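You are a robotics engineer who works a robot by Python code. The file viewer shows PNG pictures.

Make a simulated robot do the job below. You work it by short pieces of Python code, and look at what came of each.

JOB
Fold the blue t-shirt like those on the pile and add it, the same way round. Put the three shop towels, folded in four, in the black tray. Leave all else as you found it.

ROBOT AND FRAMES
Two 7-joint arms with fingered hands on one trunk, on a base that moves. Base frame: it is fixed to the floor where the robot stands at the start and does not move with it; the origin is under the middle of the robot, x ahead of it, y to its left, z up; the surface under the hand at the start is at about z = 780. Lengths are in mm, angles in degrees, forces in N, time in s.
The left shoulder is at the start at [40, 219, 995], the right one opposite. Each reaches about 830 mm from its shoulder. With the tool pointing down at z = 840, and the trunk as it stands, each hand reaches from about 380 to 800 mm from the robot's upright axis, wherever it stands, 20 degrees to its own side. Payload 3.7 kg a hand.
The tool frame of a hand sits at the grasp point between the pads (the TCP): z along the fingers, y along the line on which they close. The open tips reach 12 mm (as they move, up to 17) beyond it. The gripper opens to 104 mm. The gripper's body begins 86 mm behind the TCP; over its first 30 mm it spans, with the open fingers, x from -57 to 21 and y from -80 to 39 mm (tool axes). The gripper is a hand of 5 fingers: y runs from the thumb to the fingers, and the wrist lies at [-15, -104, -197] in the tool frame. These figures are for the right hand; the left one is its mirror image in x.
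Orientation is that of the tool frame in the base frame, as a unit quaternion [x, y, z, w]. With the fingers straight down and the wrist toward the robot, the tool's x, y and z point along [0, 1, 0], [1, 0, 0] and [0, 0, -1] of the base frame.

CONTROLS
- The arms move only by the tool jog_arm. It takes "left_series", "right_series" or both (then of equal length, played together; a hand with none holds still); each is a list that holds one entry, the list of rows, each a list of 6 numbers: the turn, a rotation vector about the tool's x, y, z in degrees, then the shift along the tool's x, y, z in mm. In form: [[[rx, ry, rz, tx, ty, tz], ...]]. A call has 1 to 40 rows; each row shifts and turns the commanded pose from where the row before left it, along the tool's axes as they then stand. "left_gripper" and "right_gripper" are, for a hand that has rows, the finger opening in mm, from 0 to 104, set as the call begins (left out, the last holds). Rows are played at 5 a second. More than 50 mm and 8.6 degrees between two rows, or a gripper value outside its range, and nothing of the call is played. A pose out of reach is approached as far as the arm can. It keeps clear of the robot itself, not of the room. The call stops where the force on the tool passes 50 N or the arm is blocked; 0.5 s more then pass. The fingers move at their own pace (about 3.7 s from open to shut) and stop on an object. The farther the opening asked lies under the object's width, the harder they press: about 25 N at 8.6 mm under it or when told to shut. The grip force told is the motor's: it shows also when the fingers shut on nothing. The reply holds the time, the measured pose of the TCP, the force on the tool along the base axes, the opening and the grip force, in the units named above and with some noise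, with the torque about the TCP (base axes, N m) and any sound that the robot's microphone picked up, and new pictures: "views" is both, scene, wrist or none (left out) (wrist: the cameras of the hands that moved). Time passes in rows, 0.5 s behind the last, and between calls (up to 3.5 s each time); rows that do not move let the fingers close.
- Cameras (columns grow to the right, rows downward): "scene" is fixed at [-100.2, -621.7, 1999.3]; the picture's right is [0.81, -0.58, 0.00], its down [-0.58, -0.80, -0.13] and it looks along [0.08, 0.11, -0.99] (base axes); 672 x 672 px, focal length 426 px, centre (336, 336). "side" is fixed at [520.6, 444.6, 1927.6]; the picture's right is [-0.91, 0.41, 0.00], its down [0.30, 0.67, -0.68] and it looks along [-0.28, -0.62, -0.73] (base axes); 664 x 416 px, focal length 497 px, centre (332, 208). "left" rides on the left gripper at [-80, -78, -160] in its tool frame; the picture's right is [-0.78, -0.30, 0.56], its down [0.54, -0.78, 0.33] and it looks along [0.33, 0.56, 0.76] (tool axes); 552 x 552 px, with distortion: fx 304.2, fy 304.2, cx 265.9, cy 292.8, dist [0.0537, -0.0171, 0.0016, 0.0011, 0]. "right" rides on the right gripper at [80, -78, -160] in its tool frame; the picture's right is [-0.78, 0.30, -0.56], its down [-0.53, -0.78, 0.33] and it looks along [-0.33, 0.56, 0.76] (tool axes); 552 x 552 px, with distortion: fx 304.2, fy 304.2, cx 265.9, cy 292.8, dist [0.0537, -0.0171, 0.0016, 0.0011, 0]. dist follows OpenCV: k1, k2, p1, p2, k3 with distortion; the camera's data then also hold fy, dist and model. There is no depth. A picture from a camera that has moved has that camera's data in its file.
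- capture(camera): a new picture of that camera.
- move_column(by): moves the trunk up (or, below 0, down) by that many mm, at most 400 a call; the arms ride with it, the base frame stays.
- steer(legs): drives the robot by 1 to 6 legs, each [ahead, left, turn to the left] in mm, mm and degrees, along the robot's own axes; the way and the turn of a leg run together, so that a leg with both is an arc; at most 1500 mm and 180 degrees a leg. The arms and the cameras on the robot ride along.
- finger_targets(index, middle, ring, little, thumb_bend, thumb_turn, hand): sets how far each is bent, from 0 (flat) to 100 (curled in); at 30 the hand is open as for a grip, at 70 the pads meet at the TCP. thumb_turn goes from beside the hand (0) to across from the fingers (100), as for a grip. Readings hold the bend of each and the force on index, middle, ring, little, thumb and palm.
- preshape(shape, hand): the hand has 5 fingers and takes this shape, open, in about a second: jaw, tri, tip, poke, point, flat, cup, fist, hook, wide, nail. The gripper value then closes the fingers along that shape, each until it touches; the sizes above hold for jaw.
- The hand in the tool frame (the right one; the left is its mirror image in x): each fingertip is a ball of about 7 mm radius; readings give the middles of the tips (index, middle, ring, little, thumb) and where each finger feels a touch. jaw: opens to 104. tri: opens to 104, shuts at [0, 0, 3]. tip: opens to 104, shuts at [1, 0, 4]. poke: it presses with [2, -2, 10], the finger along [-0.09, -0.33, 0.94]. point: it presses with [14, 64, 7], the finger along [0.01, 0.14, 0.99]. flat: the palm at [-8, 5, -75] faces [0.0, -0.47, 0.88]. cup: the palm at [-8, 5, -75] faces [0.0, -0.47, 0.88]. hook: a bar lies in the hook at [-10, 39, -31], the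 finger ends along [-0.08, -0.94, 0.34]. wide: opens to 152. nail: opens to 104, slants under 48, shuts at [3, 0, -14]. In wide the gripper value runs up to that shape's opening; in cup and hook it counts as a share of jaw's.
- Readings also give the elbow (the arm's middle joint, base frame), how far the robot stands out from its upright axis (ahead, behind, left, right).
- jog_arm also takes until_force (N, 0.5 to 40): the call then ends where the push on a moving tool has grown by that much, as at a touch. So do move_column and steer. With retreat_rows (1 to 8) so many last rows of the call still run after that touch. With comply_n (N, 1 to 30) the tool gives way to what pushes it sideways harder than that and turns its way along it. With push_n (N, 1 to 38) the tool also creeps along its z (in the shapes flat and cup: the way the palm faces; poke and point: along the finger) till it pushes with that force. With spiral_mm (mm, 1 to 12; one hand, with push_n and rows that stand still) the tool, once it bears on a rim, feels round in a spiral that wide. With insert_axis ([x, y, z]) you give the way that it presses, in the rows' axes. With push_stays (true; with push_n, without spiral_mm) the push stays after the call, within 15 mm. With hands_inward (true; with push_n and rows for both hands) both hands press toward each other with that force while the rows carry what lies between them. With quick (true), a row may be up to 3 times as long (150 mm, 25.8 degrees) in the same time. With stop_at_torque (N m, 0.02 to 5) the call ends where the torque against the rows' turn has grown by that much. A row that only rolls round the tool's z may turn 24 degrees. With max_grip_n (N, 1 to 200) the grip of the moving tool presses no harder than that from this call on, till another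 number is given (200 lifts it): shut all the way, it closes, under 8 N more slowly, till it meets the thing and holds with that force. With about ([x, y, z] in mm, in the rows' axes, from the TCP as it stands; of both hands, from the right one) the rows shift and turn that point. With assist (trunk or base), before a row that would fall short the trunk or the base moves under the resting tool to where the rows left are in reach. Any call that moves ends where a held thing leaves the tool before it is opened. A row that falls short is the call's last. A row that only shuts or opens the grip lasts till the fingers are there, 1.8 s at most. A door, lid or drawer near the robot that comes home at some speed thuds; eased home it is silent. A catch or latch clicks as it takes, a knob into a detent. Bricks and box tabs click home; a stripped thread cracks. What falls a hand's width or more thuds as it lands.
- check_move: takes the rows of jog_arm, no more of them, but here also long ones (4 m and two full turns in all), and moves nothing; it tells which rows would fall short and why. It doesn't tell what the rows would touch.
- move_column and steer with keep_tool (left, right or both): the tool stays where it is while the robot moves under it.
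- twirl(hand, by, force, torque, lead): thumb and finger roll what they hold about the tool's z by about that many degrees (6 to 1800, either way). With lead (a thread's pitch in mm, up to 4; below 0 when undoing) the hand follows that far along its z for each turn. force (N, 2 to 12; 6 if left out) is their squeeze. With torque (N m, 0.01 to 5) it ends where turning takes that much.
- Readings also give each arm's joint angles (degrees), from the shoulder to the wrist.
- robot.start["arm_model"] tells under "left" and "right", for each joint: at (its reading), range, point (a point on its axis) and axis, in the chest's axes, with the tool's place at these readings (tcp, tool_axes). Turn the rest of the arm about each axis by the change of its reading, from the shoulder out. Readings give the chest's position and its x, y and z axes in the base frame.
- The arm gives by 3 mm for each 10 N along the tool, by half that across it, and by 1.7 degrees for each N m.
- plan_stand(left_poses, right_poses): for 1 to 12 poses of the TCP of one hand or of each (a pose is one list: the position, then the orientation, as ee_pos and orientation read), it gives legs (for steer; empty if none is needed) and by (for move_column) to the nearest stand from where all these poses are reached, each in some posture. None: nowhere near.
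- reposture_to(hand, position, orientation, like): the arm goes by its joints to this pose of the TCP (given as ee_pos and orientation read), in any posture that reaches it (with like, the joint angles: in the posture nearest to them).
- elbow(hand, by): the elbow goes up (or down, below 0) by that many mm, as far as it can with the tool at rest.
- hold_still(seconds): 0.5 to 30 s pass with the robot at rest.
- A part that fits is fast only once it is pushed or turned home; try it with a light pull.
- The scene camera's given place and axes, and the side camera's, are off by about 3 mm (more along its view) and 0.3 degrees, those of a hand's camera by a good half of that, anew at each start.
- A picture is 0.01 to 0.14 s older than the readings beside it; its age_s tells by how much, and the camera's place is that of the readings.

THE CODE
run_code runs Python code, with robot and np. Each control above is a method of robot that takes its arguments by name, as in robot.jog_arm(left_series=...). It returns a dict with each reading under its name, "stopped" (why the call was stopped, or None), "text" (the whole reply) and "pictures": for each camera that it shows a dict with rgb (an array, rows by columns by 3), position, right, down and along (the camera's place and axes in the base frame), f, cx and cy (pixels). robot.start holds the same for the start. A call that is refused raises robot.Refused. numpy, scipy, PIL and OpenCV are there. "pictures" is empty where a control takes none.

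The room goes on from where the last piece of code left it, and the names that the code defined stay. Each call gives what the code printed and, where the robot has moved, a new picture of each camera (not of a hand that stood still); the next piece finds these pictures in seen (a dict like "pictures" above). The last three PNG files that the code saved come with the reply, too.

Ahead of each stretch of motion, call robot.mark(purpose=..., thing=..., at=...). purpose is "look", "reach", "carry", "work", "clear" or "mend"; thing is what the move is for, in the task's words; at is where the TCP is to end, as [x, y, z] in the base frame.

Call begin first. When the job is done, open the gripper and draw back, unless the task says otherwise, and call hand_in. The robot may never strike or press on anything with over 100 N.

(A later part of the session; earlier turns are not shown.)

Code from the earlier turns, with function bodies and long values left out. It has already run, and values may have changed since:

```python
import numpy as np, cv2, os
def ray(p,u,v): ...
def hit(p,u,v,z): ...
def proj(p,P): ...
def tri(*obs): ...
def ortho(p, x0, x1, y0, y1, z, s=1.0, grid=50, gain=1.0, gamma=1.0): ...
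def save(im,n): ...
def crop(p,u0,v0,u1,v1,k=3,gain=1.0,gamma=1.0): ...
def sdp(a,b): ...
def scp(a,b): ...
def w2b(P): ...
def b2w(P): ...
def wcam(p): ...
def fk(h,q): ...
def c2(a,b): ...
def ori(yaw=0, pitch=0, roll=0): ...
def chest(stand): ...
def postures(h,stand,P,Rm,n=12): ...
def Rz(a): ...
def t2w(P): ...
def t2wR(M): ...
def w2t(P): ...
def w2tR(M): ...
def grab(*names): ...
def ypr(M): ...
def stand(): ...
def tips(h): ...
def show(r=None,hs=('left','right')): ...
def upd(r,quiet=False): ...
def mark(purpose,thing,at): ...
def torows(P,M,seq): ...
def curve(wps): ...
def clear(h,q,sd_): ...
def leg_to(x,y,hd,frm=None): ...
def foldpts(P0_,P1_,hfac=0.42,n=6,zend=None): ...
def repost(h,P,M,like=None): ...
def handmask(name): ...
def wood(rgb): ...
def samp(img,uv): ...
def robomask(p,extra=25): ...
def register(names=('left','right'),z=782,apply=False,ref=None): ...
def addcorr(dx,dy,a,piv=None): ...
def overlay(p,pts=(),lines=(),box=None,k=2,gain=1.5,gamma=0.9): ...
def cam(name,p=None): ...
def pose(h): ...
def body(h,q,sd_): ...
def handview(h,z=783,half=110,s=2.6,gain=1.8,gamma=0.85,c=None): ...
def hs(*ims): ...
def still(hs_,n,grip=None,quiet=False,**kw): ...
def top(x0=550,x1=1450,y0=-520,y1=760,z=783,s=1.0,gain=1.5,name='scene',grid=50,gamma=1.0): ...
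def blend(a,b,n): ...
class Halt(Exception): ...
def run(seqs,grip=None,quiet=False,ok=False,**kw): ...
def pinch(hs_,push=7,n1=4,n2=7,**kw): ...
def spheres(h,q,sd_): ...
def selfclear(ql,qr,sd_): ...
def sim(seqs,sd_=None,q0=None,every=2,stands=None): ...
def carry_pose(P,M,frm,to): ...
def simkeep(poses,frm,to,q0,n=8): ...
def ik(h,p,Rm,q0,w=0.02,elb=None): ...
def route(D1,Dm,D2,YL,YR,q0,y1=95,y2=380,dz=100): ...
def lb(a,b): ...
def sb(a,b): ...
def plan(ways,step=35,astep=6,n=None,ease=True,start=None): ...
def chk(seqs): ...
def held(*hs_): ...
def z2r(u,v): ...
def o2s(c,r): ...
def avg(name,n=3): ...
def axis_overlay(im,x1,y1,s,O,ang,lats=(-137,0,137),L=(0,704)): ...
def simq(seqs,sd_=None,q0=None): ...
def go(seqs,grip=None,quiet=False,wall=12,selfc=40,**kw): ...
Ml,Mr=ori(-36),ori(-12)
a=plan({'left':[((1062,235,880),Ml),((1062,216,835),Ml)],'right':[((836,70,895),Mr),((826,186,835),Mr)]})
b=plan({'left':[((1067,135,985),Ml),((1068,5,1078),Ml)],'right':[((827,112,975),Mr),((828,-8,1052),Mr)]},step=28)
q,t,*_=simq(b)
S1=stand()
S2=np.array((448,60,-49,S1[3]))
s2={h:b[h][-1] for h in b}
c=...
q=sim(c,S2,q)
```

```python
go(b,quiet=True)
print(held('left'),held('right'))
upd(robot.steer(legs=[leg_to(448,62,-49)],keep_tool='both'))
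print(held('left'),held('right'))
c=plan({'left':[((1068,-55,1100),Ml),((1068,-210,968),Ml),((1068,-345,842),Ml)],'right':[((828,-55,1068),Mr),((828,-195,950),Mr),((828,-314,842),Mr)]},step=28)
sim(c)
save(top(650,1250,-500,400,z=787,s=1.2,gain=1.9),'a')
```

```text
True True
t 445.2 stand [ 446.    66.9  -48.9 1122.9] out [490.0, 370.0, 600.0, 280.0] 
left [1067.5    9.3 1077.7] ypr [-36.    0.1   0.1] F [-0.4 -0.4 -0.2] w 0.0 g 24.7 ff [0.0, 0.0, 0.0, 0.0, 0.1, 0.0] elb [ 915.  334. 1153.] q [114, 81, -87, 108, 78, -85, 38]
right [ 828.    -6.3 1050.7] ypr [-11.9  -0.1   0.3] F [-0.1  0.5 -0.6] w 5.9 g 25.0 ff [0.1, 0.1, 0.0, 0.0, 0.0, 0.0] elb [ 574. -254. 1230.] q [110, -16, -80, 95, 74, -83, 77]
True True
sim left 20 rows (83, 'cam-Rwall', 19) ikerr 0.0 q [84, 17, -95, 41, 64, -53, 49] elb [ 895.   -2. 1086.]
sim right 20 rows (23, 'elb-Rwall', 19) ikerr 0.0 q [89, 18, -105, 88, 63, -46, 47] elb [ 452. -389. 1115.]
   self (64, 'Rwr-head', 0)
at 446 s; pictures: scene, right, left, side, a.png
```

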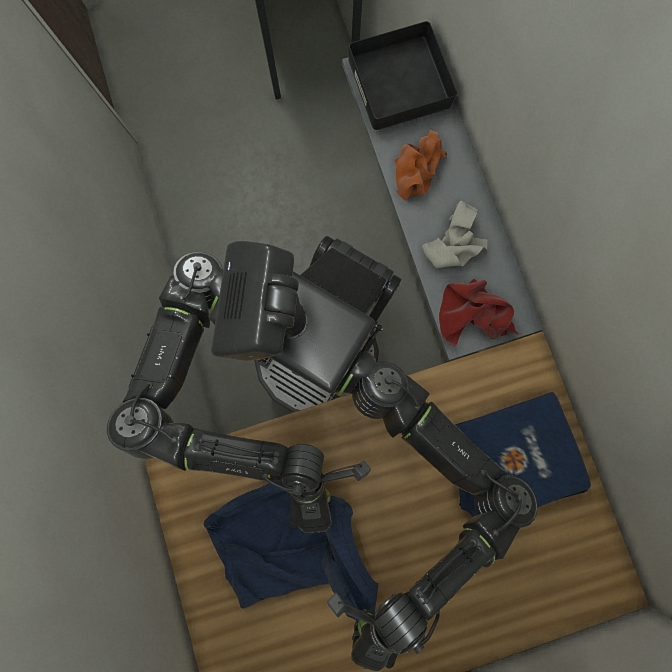

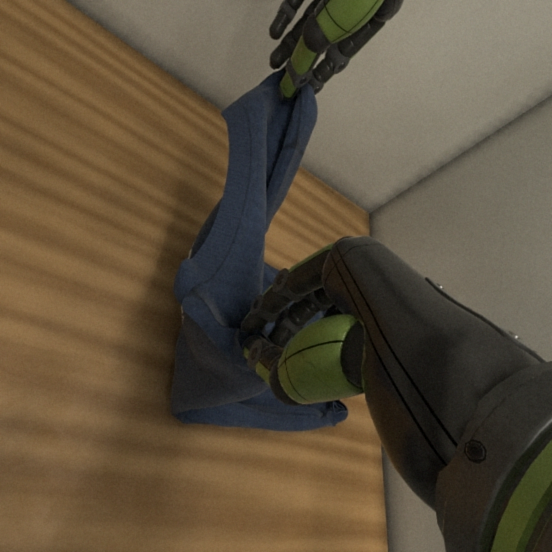

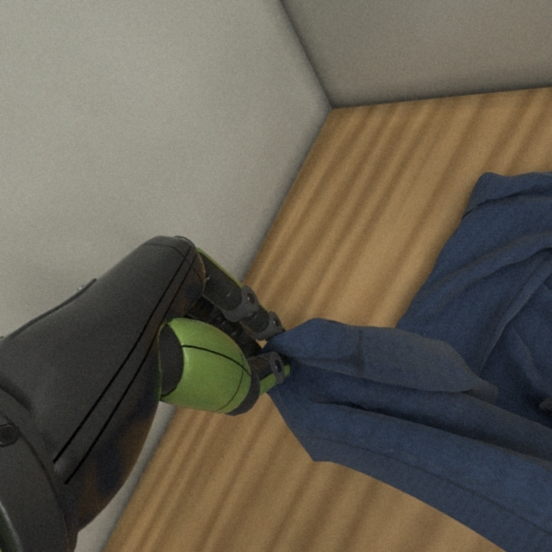

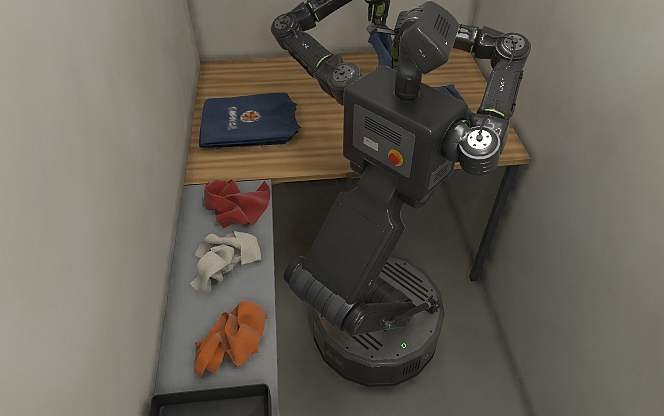

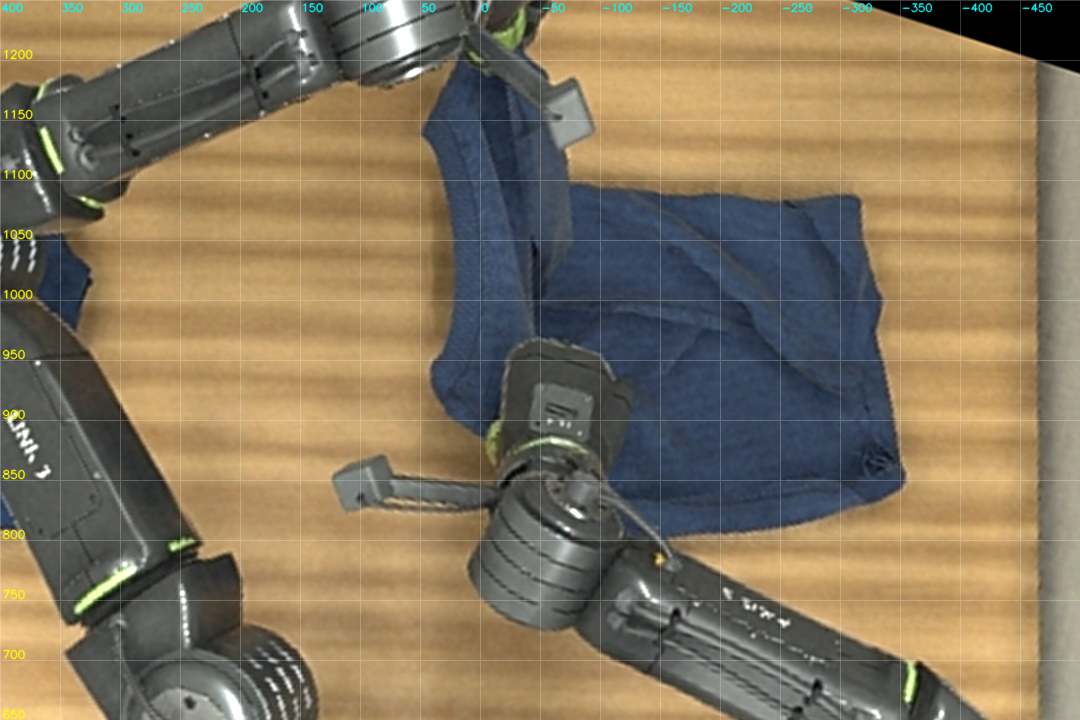

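```python
upd(robot.elbow(hand='right',by=-40),quiet=True)
c=plan({'left':[((1069,-55,1100),Ml),((1070,-210,968),Ml),((1070,-345,842),Ml)],'right':[((828,-55,1068),Mr),((829,-195,950),Mr),((829,-314,842),Mr)]},step=28)
go(c)
print(held('left'),held('right'))
save(top(650,1250,-500,400,z=797,s=1.2,gain=1.9),'a')
```

```text
sim left 20 rows (83, 'cam-Rwall', 19) ikerr 0.0 q [83, 16, -95, 41, 64, -53, 49] elb [ 894.   -3. 1086.]
sim right 20 rows (24, 'elb-Rwall', 18) ikerr 0.0 q [89, 18, -104, 87, 63, -46, 47] elb [ 453. -389. 1114.]
   self (63, 'Rwr-head', 0)
t 452.8 stand [ 446.    66.9  -48.9 1123.4] out [760.0, 370.0, 370.0, 370.0] 
left [1068.5 -347.6  842.7] ypr [-36.    0.2  -0.1] F [-0.1  0.5  0.1] w 0.0 g 25.0 ff [0.0, 0.0, 0.0, 0.0, 0.0, 0.0] elb [9.030e+02 1.000e+00 1.091e+03] q [84, 18, -96, 46, 63, -54, 52]
right [ 827.4 -316.1  842.6] ypr [-12.   -0.1  -0.1] F [ 0.   0.9 -0.4] w 5.9 g 24.7 ff [0.1, 0.0, 0.0, 0.0, 0.0, 0.0] elb [ 449. -398. 1101.] q [86, 19, -100, 90, 60, -50, 47]
True True
at 453 s; pictures: scene, right, left, side, a.png
```

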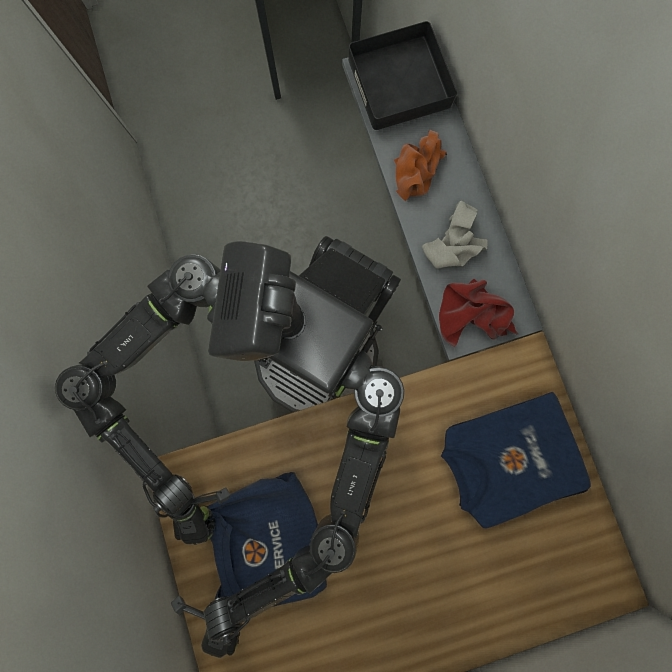

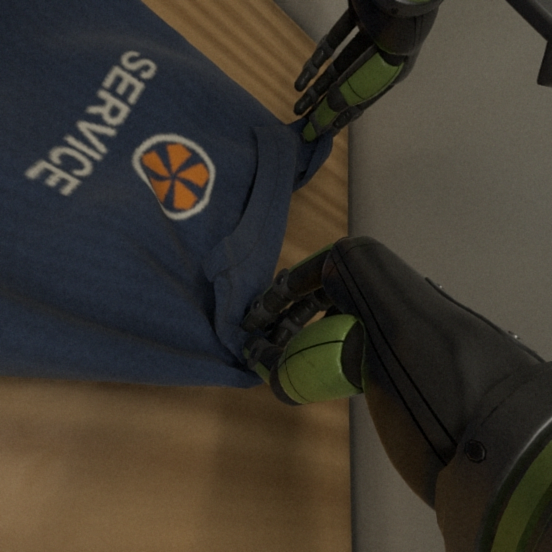

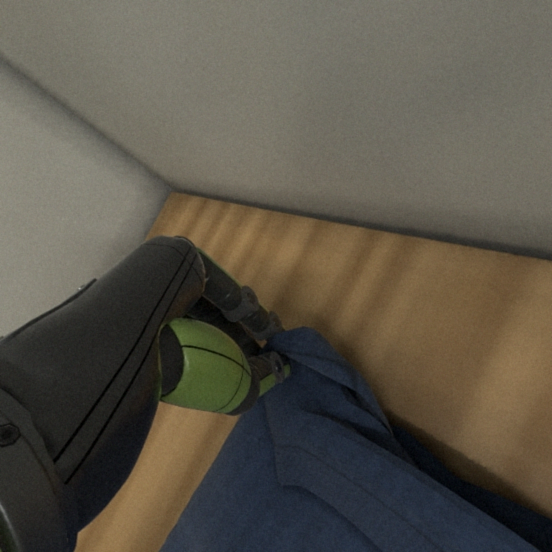

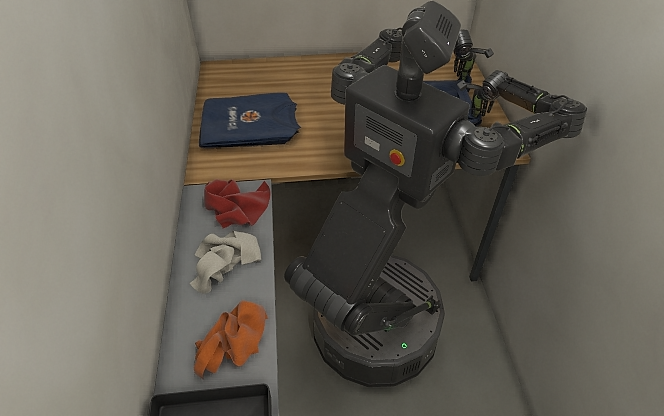

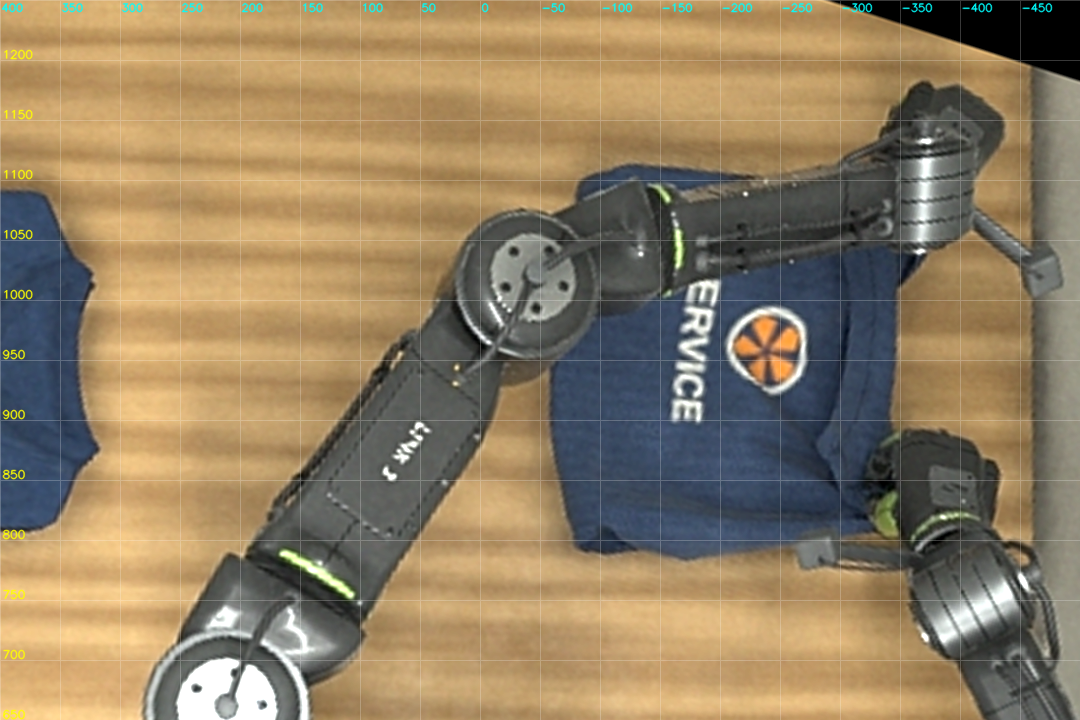

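```python
mark('mend','blue t-shirt',(1066,268,812))
c=plan({'left':[((1070,-205,968),Ml),((1069,-55,1098),Ml),((1068,5,1078),Ml)],'right':[((829,-190,950),Mr),((828,-55,1066),Mr),((828,-8,1052),Mr)]},step=30)
go(c,wall=5)
print(held('left'),held('right'))
upd(robot.steer(legs=[leg_to(440,105,-8)],keep_tool='both'),quiet=True)
b=plan({'left':[((1067,135,965),Ml),((1066,235,868),Ml),((1066,266,815),Ml)],'right':[((827,112,955),Mr),((827,205,868),Mr),((827,234,815),Mr)]},step=28)
go(b)
print(held('left'),held('right'))
save(top(650,1250,-500,400,z=790,s=1.2,gain=1.9),'a')
```

```text
sim left 19 rows (90, 'cam-Rwall', 0) ikerr 0.0 q [113, 80, -87, 106, 78, -85, 38] elb [ 918.  332. 1154.]
sim right 19 rows (25, 'elb-Rwall', 0) ikerr 0.0 q [122, -14, -89, 94, 84, -70, 79] elb [ 550. -234. 1286.]
   self (61, 'Rwr-head', 18)
t 457.4 stand [ 446.    66.9  -48.9 1123.6] out [500.0, 370.0, 600.0, 280.0] 
left [1069.2    4.7 1078.6] ypr [-36.1  -0.3  -0. ] F [-0.3 -0.6  0. ] w 0.0 g 25.1 ff [0.1, 0.0, 0.0, 0.0, 0.1, 0.0] elb [ 918.  329. 1154.] q [113, 80, -86, 106, 78, -86, 38]
right [ 827.9   -8.5 1052.2] ypr [-12.   -0.3   0.2] F [-0.3  0.2 -0.7] w 5.9 g 25.2 ff [0.0, 0.0, 0.0, 0.1, 0.0, 0.1] elb [ 554. -242. 1284.] q [122, -14, -88, 95, 84, -72, 80]
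True True
sim left 16 rows (89, 'palm-table', 15) ikerr 0.0 q [78, 47, -92, 78, 81, -41, 5] elb [ 758.  503. 1075.]
sim right 16 rows (89, 'palm-table', 15) ikerr 0.0 q [76, -17, -100, 89, 43, -98, 112] elb [ 755.  -47. 1050.]
   self (86, 'Lcam-Rpalm', 12)
t 468.4 stand [ 441.7   99.5   -6.8 1123. ] out [660.0, 370.0, 500.0, 280.0] 
left [1066.5  267.9  814.1] ypr [-35.8   0.1  -0.1] F [-0.  -0.5  0.5] w 0.0 g 24.4 ff [0.0, 0.1, 0.0, 0.0, 0.1, 0.0] elb [ 756.  504. 1073.] q [78, 47, -91, 79, 80, -42, 5]
right [826.8 234.9 814.5] ypr [-11.9  -0.1  -0. ] F [-0.7  0.1 -0.5] w 5.9 g 24.6 ff [0.1, 0.0, 0.0, 0.1, 0.0, 0.0] elb [ 760.  -45. 1063.] q [79, -17, -102, 90, 46, -96, 115]
True True
at 469 s; pictures: scene, right, left, side, a.png
```

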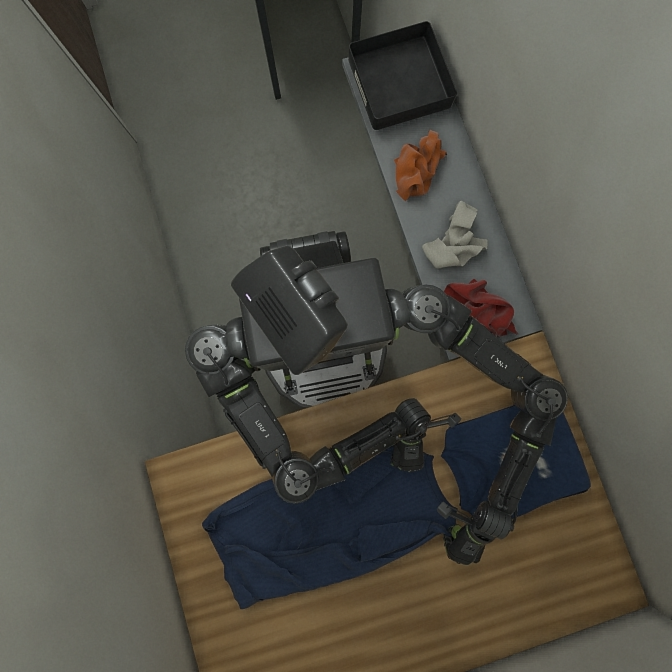

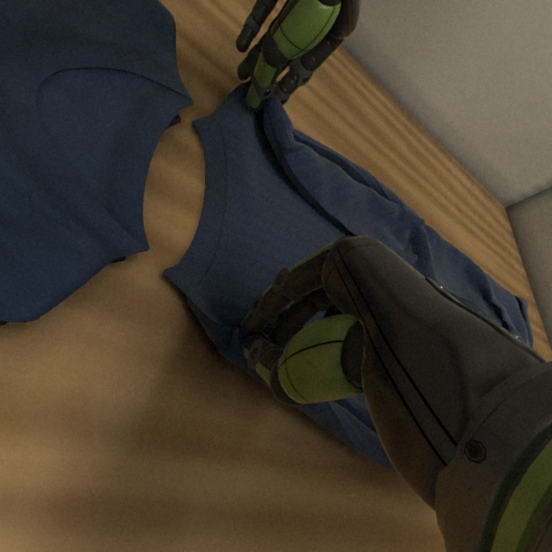

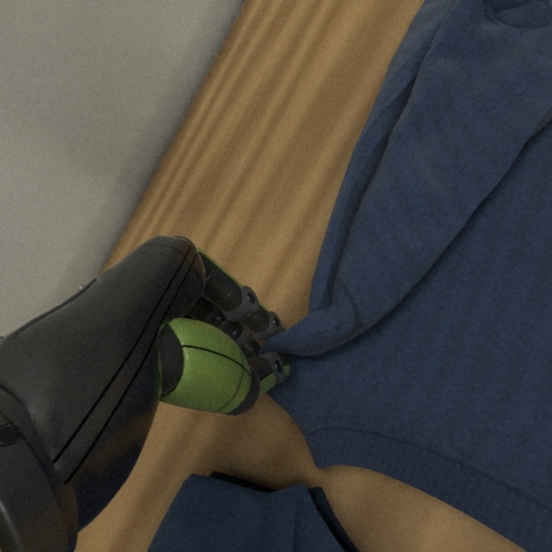

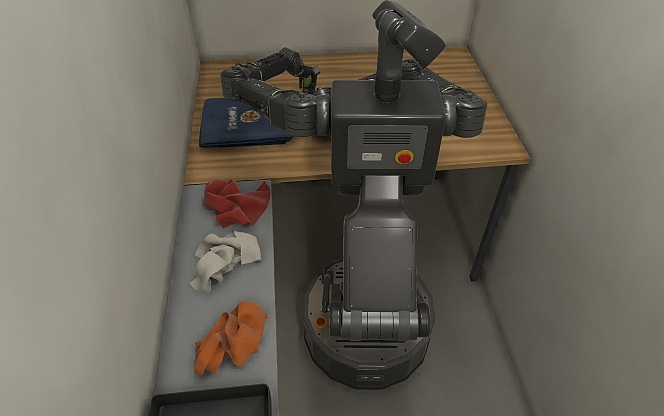

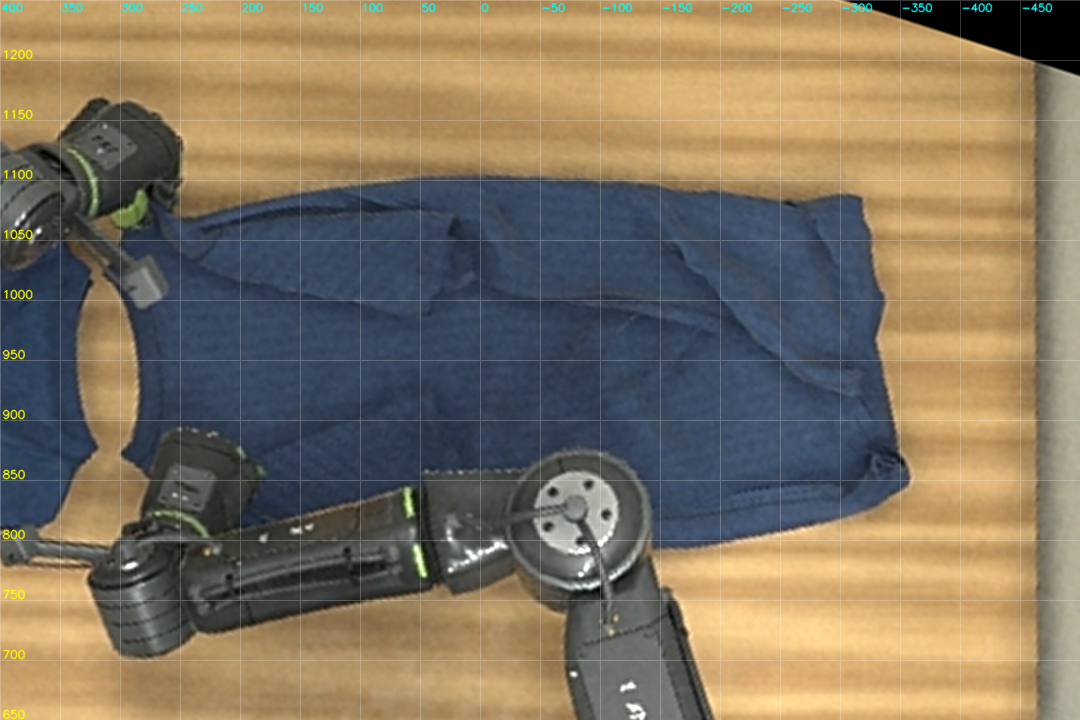

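```python
go(plan({'left':[((1066,268,806),Ml)],'right':[((827,236,806),Mr)]},n=2),quiet=True)
still(['left','right'],4,grip={'left':26,'right':32},quiet=True)
go(plan({'left':[((1066,268,858),Ml)],'right':[((827,236,858),Mr)]},step=20),quiet=True)
grab('left','right')
save(hs(crop(cam('left'),150,200,450,500,k=1.7,gain=2),crop(cam('right'),100,200,400,500,k=1.7,gain=2)),'a')
```

```text
at 473 s; pictures: scene, right, left, side, a.png
```

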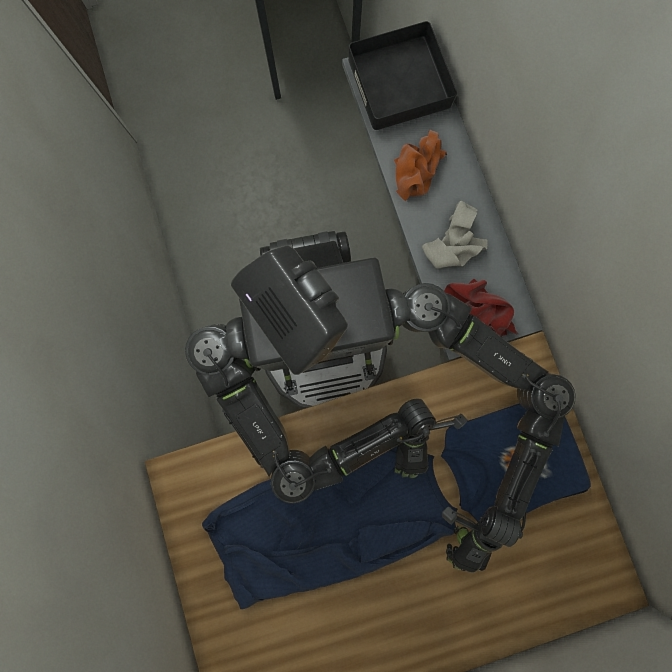

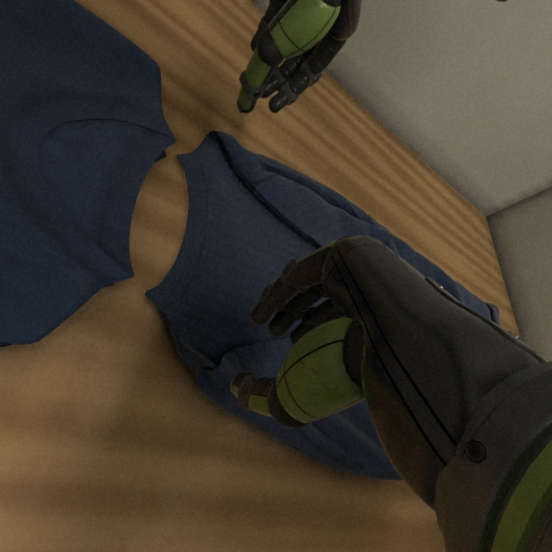

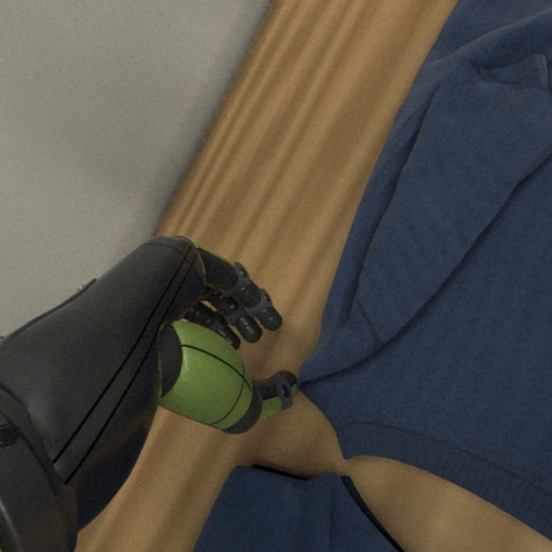

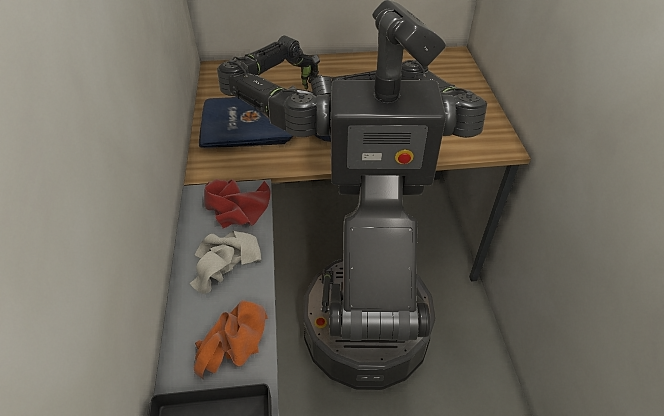

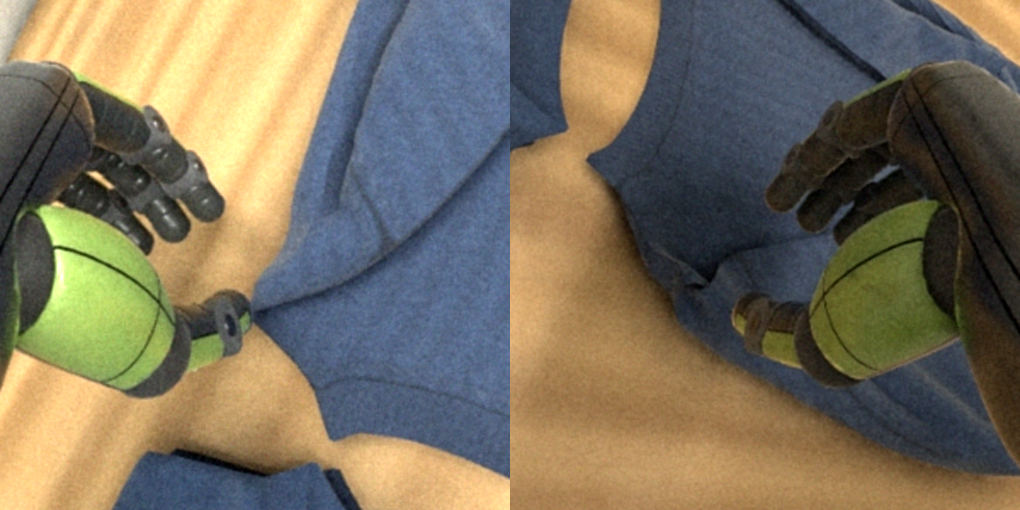

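```python
mark('mend','blue t-shirt',(1000,55,805))
go(plan({'left':[((1015,85,870),ori(-15))],'right':[((850,-130,880),ori(-5))]}),grip={'left':34})
pl=avg('left'); pr=avg('right'); ps=avg('scene')
save(ortho(ps,700,1200,-400,350,790,s=1.5,grid=50,gain=2.1),'a')
save(ortho(pl,780,1150,-150,200,795,s=2.6,grid=20,gain=2.1),'b')
save(ortho(pr,740,1110,-150,200,795,s=2.6,grid=20,gain=2.6),'c')
```

```text
sim left 14 rows (133, 'palm-table', 0) ikerr 0.0 q [84, 25, -92, 91, 51, -67, 65] elb [ 813.  396. 1091.]
sim right 14 rows (18, 'elb-Rwall', 13) ikerr 0.0 q [97, 55, -109, 130, 47, -70, 84] elb [ 621. -392. 1144.]
   self (81, 'Lcam-Rpalm', 2)
t 476.4 stand [ 441.7   99.5   -6.8 1123.9] out [640.0, 370.0, 400.0, 540.0] 
left [1015.6   84.4  869.6] ypr [-14.8   0.1   0. ] F [ 0.1 -0.3  0.2] w 34.8 g 0.1 ff [0.1, 0.0, 0.0, 0.1, 0.1, 0.0] elb [ 812.  396. 1095.] q [84, 25, -93, 91, 51, -67, 66]
right [ 848.  -130.3  881.3] ypr [-5.2  0.2 -0.1] F [-0.8  0.3 -0.2] w 31.1 g 0.2 ff [0.1, 0.0, 0.0, 0.0, 0.0, 0.1] elb [ 615. -397. 1097.] q [82, 57, -91, 132, 45, -78, 78]
at 476 s; pictures: scene, right, left, side, a.png, b.png, c.png
```

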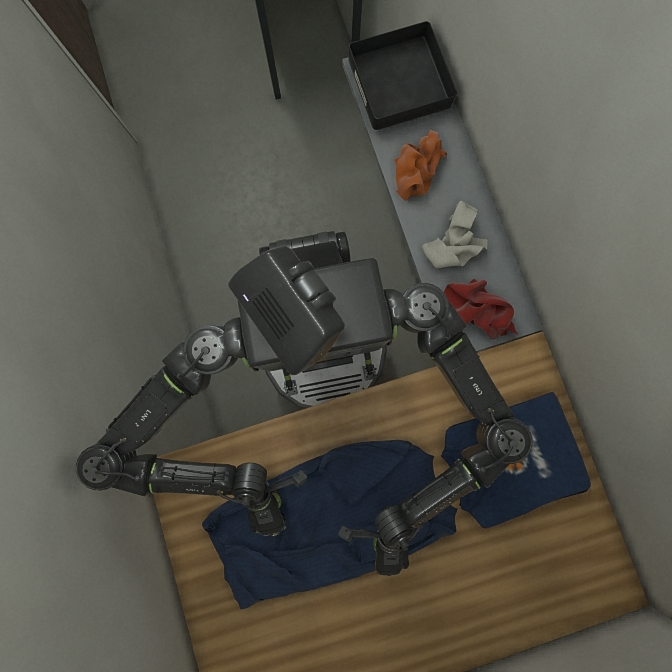

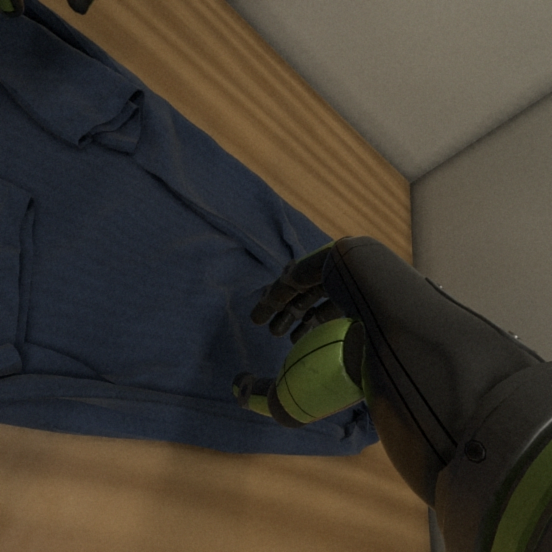

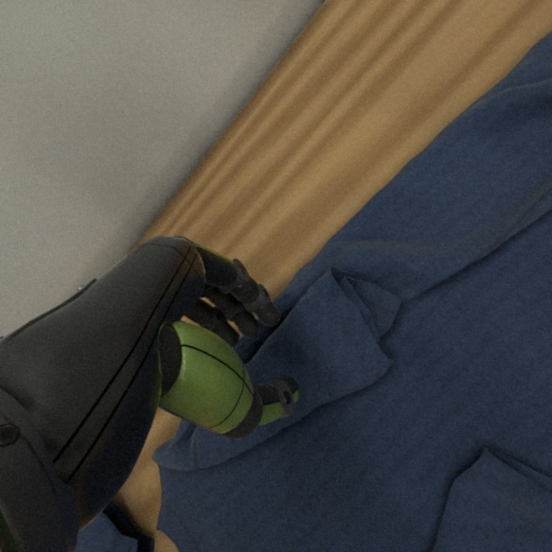

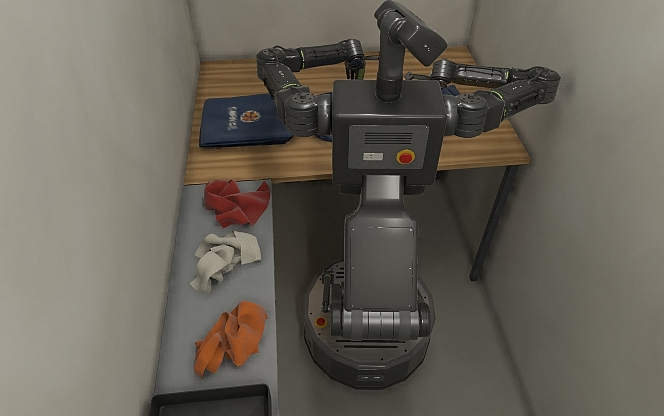

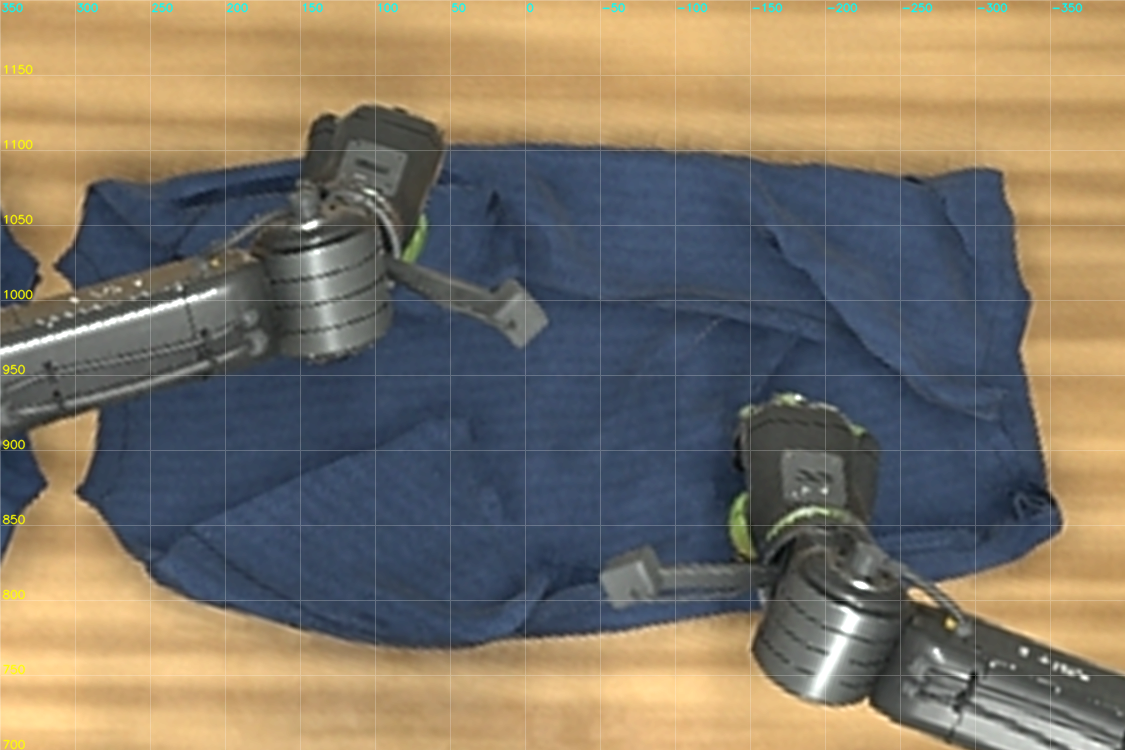

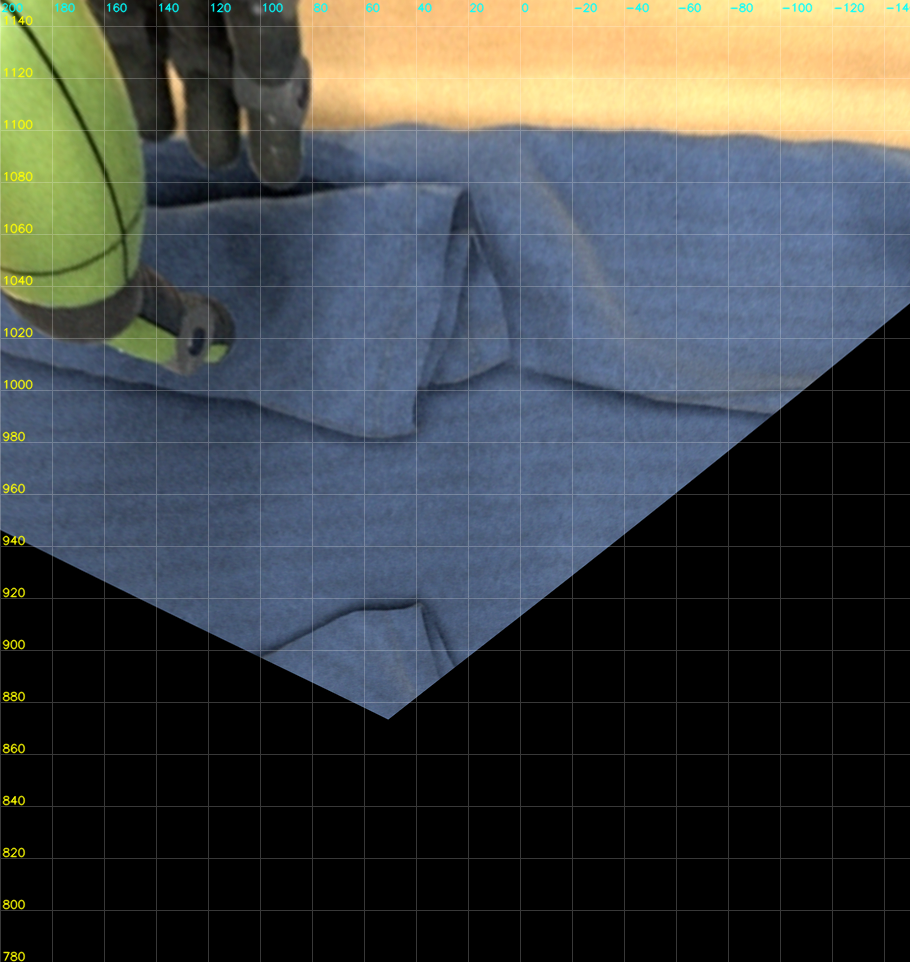

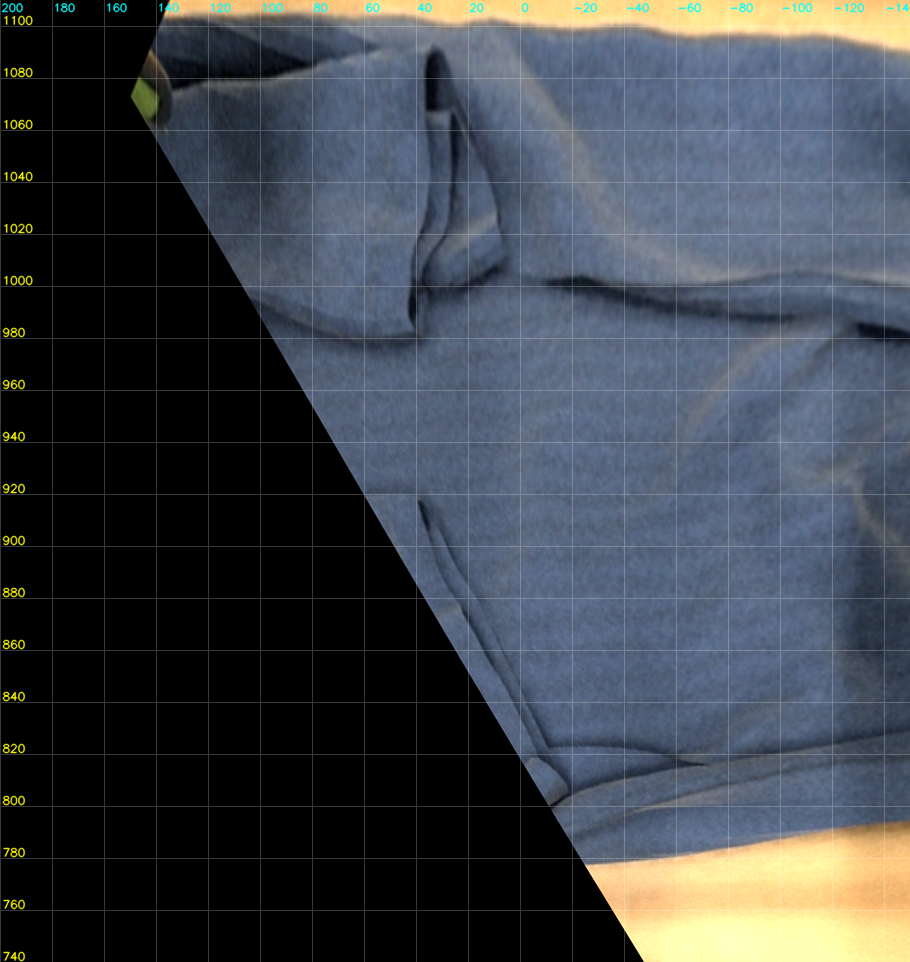

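```python
mark('mend','blue t-shirt',(885,36,798))
go(plan({'left':[((915,55,860),ori(-48)),((885,36,818),ori(-58))]},step=25),grip={'left':32})
grab('left')
save(handview('left',z=791,half=80,s=4.5),'a')
```

```text
sim left 10 rows (92, 'palm-table', 9) ikerr 0.0 q [80, 29, -98, 106, 56, -49, 38] elb [ 804.  415. 1070.]
   self (57, 'Lcam-Rcam', 6)
t 478.9 stand [ 441.7   99.5   -6.8 1122.6] out [520.0, 370.0, 420.0, 540.0] 
left [884.4  36.  818.2] ypr [-58.1   0.1  -0.1] F [-0.1  0.2  0.5] w 32.9 g 0.0 ff [0.0, 0.0, 0.1, 0.0, 0.0, 0.0] elb [ 802.  417. 1068.] q [79, 29, -98, 107, 55, -49, 38]
right [ 847.9 -130.3  881.2] ypr [-5.2  0.2 -0.1] F [-0.9  0.4 -0.2] w 31.1 g 0.1 ff [0.0, 0.0, 0.0, 0.1, 0.0, 0.0] elb [ 614. -397. 1096.] q [82, 57, -91, 132, 45, -78, 78]
at 479 s; pictures: scene, left, side, a.png
```

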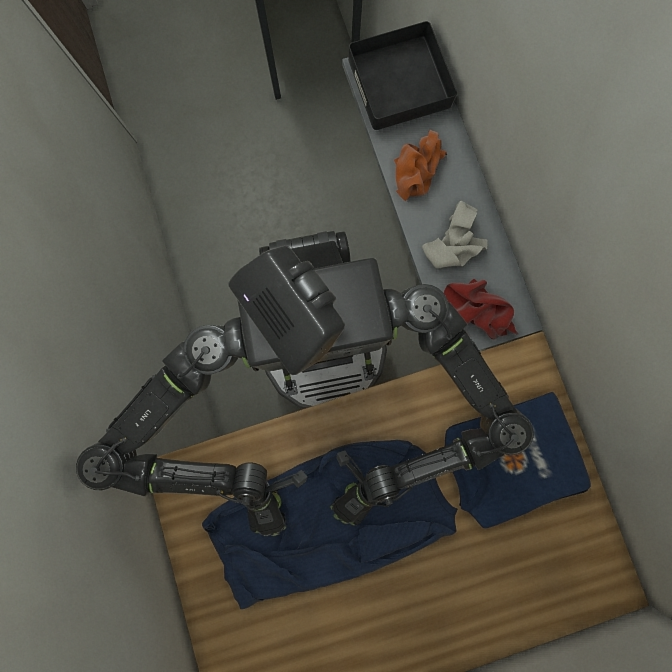

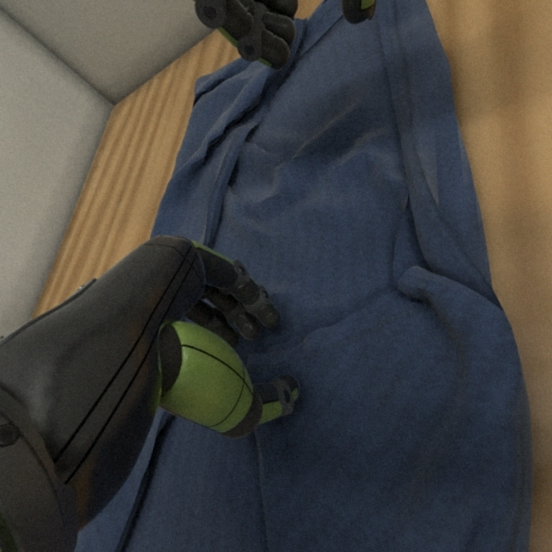

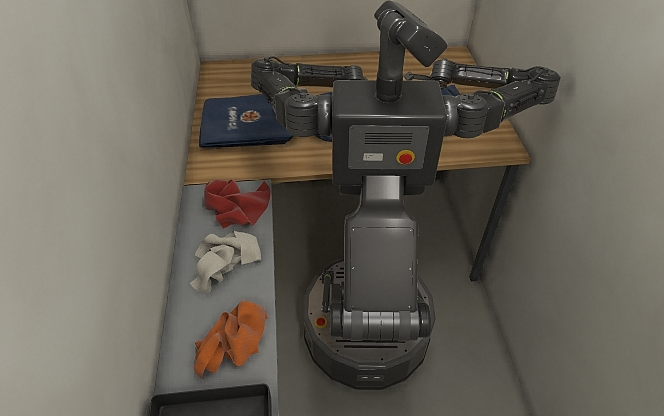

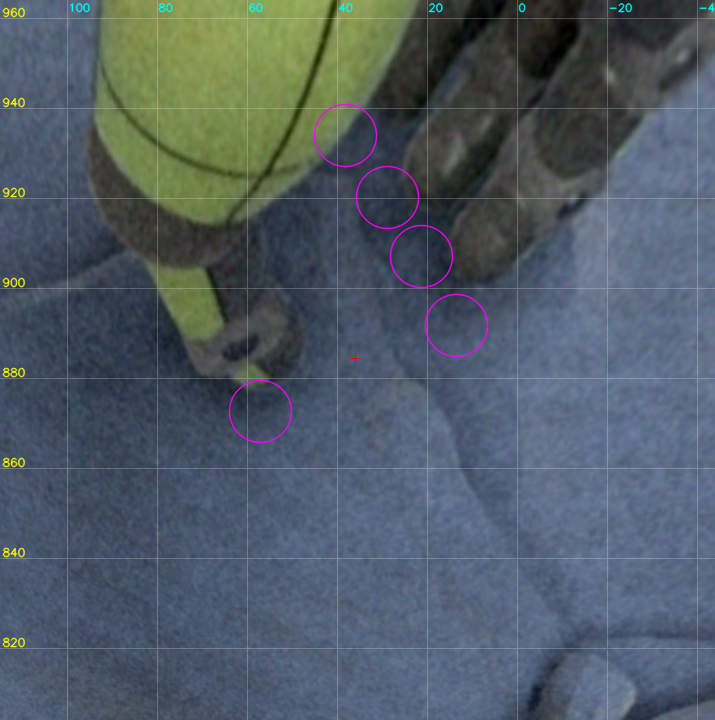

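```python
go(plan({'left':[((874,32,798.5),ori(-58))]},n=4),quiet=True)
still(['left'],7,grip={'left':0})
print(held('left'))
go(plan({'left':[((878,45,845),ori(-52))]},step=14),quiet=True)
print(held('left'))
pl=avg('left')
save(crop(pl,150,100,552,552,k=2.2,gain=2.0,gamma=1.0),'a')
```

```text
t 483.5 stand [ 441.7   99.5   -6.8 1123. ] out [500.0, 370.0, 410.0, 540.0] 
left [873.9  31.9 798.4] ypr [-58.    0.1  -0.1] F [-0.2  0.   1.8] w 0.0 g 24.4 ff [0.1, 0.0, 0.0, 0.0, 0.0, 0.0] elb [ 801.  413. 1057.] q [77, 28, -99, 107, 51, -48, 41]
right [ 847.9 -130.3  881.2] ypr [-5.2  0.2 -0.1] F [-0.6  0.3 -0.2] w 31.1 g 0.0 ff [0.1, 0.0, 0.0, 0.1, 0.0, 0.1] elb [ 614. -397. 1097.] q [82, 57, -91, 132, 45, -78, 78]
True
True
at 486 s; pictures: scene, left, side, a.png
```

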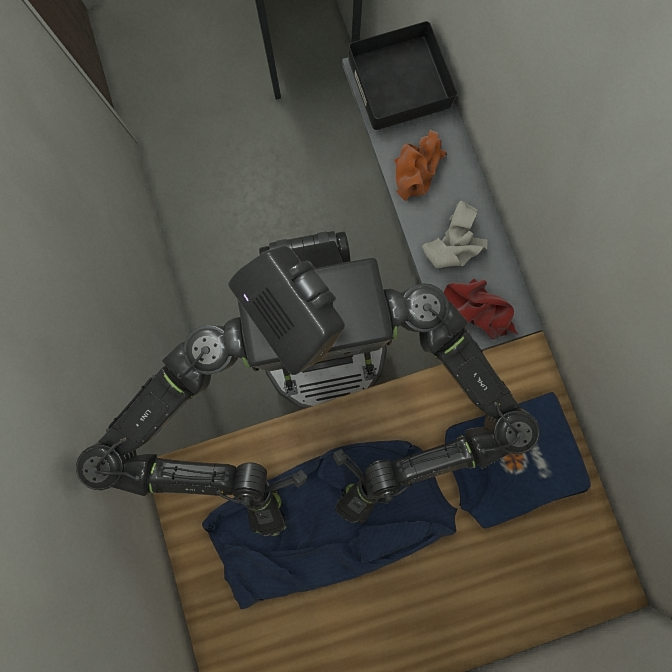

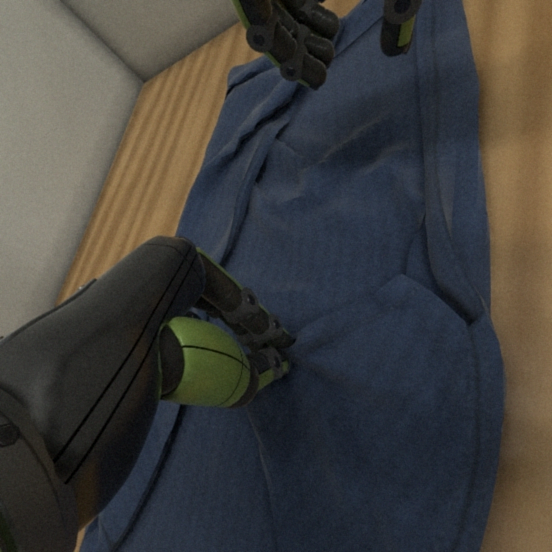

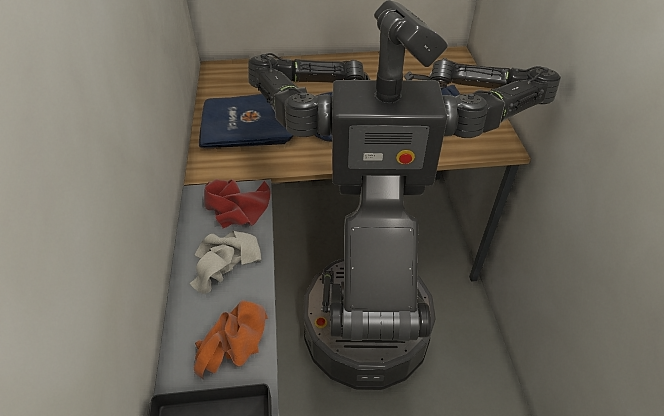

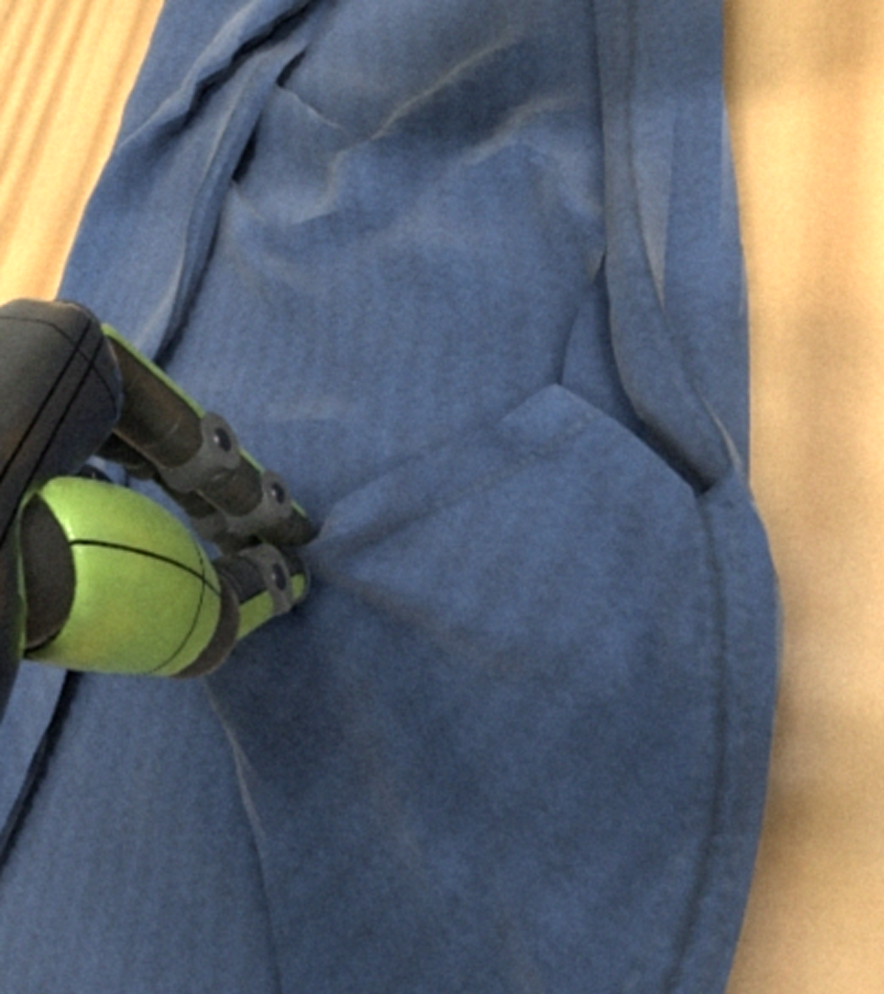

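```python
go(plan({'left':[((905,75,880),ori(-40)),((950,95,872),ori(-24)),((985,103,842),ori(-14))]},step=15))
print(held('left'))
pl=avg('left')
save(crop(pl,150,100,552,552,k=2.2,gain=2.0,gamma=1.0),'a')
save(top(700,1200,-400,350,z=790,s=1.5,gain=2.1),'b')
```

```text
sim left 13 rows (116, 'palm-table', 12) ikerr 0.0 q [81, 29, -93, 99, 46, -69, 72] elb [ 804.  419. 1075.]
   self (53, 'Lcam-Rcam', 0)
t 491.5 stand [ 441.7   99.5   -6.8 1122.6] out [590.0, 370.0, 420.0, 540.0] 
left [985.4 102.7 842. ] ypr [-14.1   0.2  -0.4] F [ 0.1 -0.5 -0.2] w 0.0 g 24.6 ff [0.0, 0.0, 0.0, 0.0, 0.0, 0.1] elb [ 802.  420. 1078.] q [81, 30, -94, 99, 46, -68, 72]
right [ 848.  -130.2  881.1] ypr [-5.2  0.2 -0.1] F [-0.7  0.1 -0.5] w 31.1 g 0.1 ff [0.0, 0.0, 0.1, 0.0, 0.1, 0.0] elb [ 614. -397. 1096.] q [82, 57, -91, 132, 45, -78, 78]
True
at 493 s; pictures: scene, left, side, a.png, b.png
```

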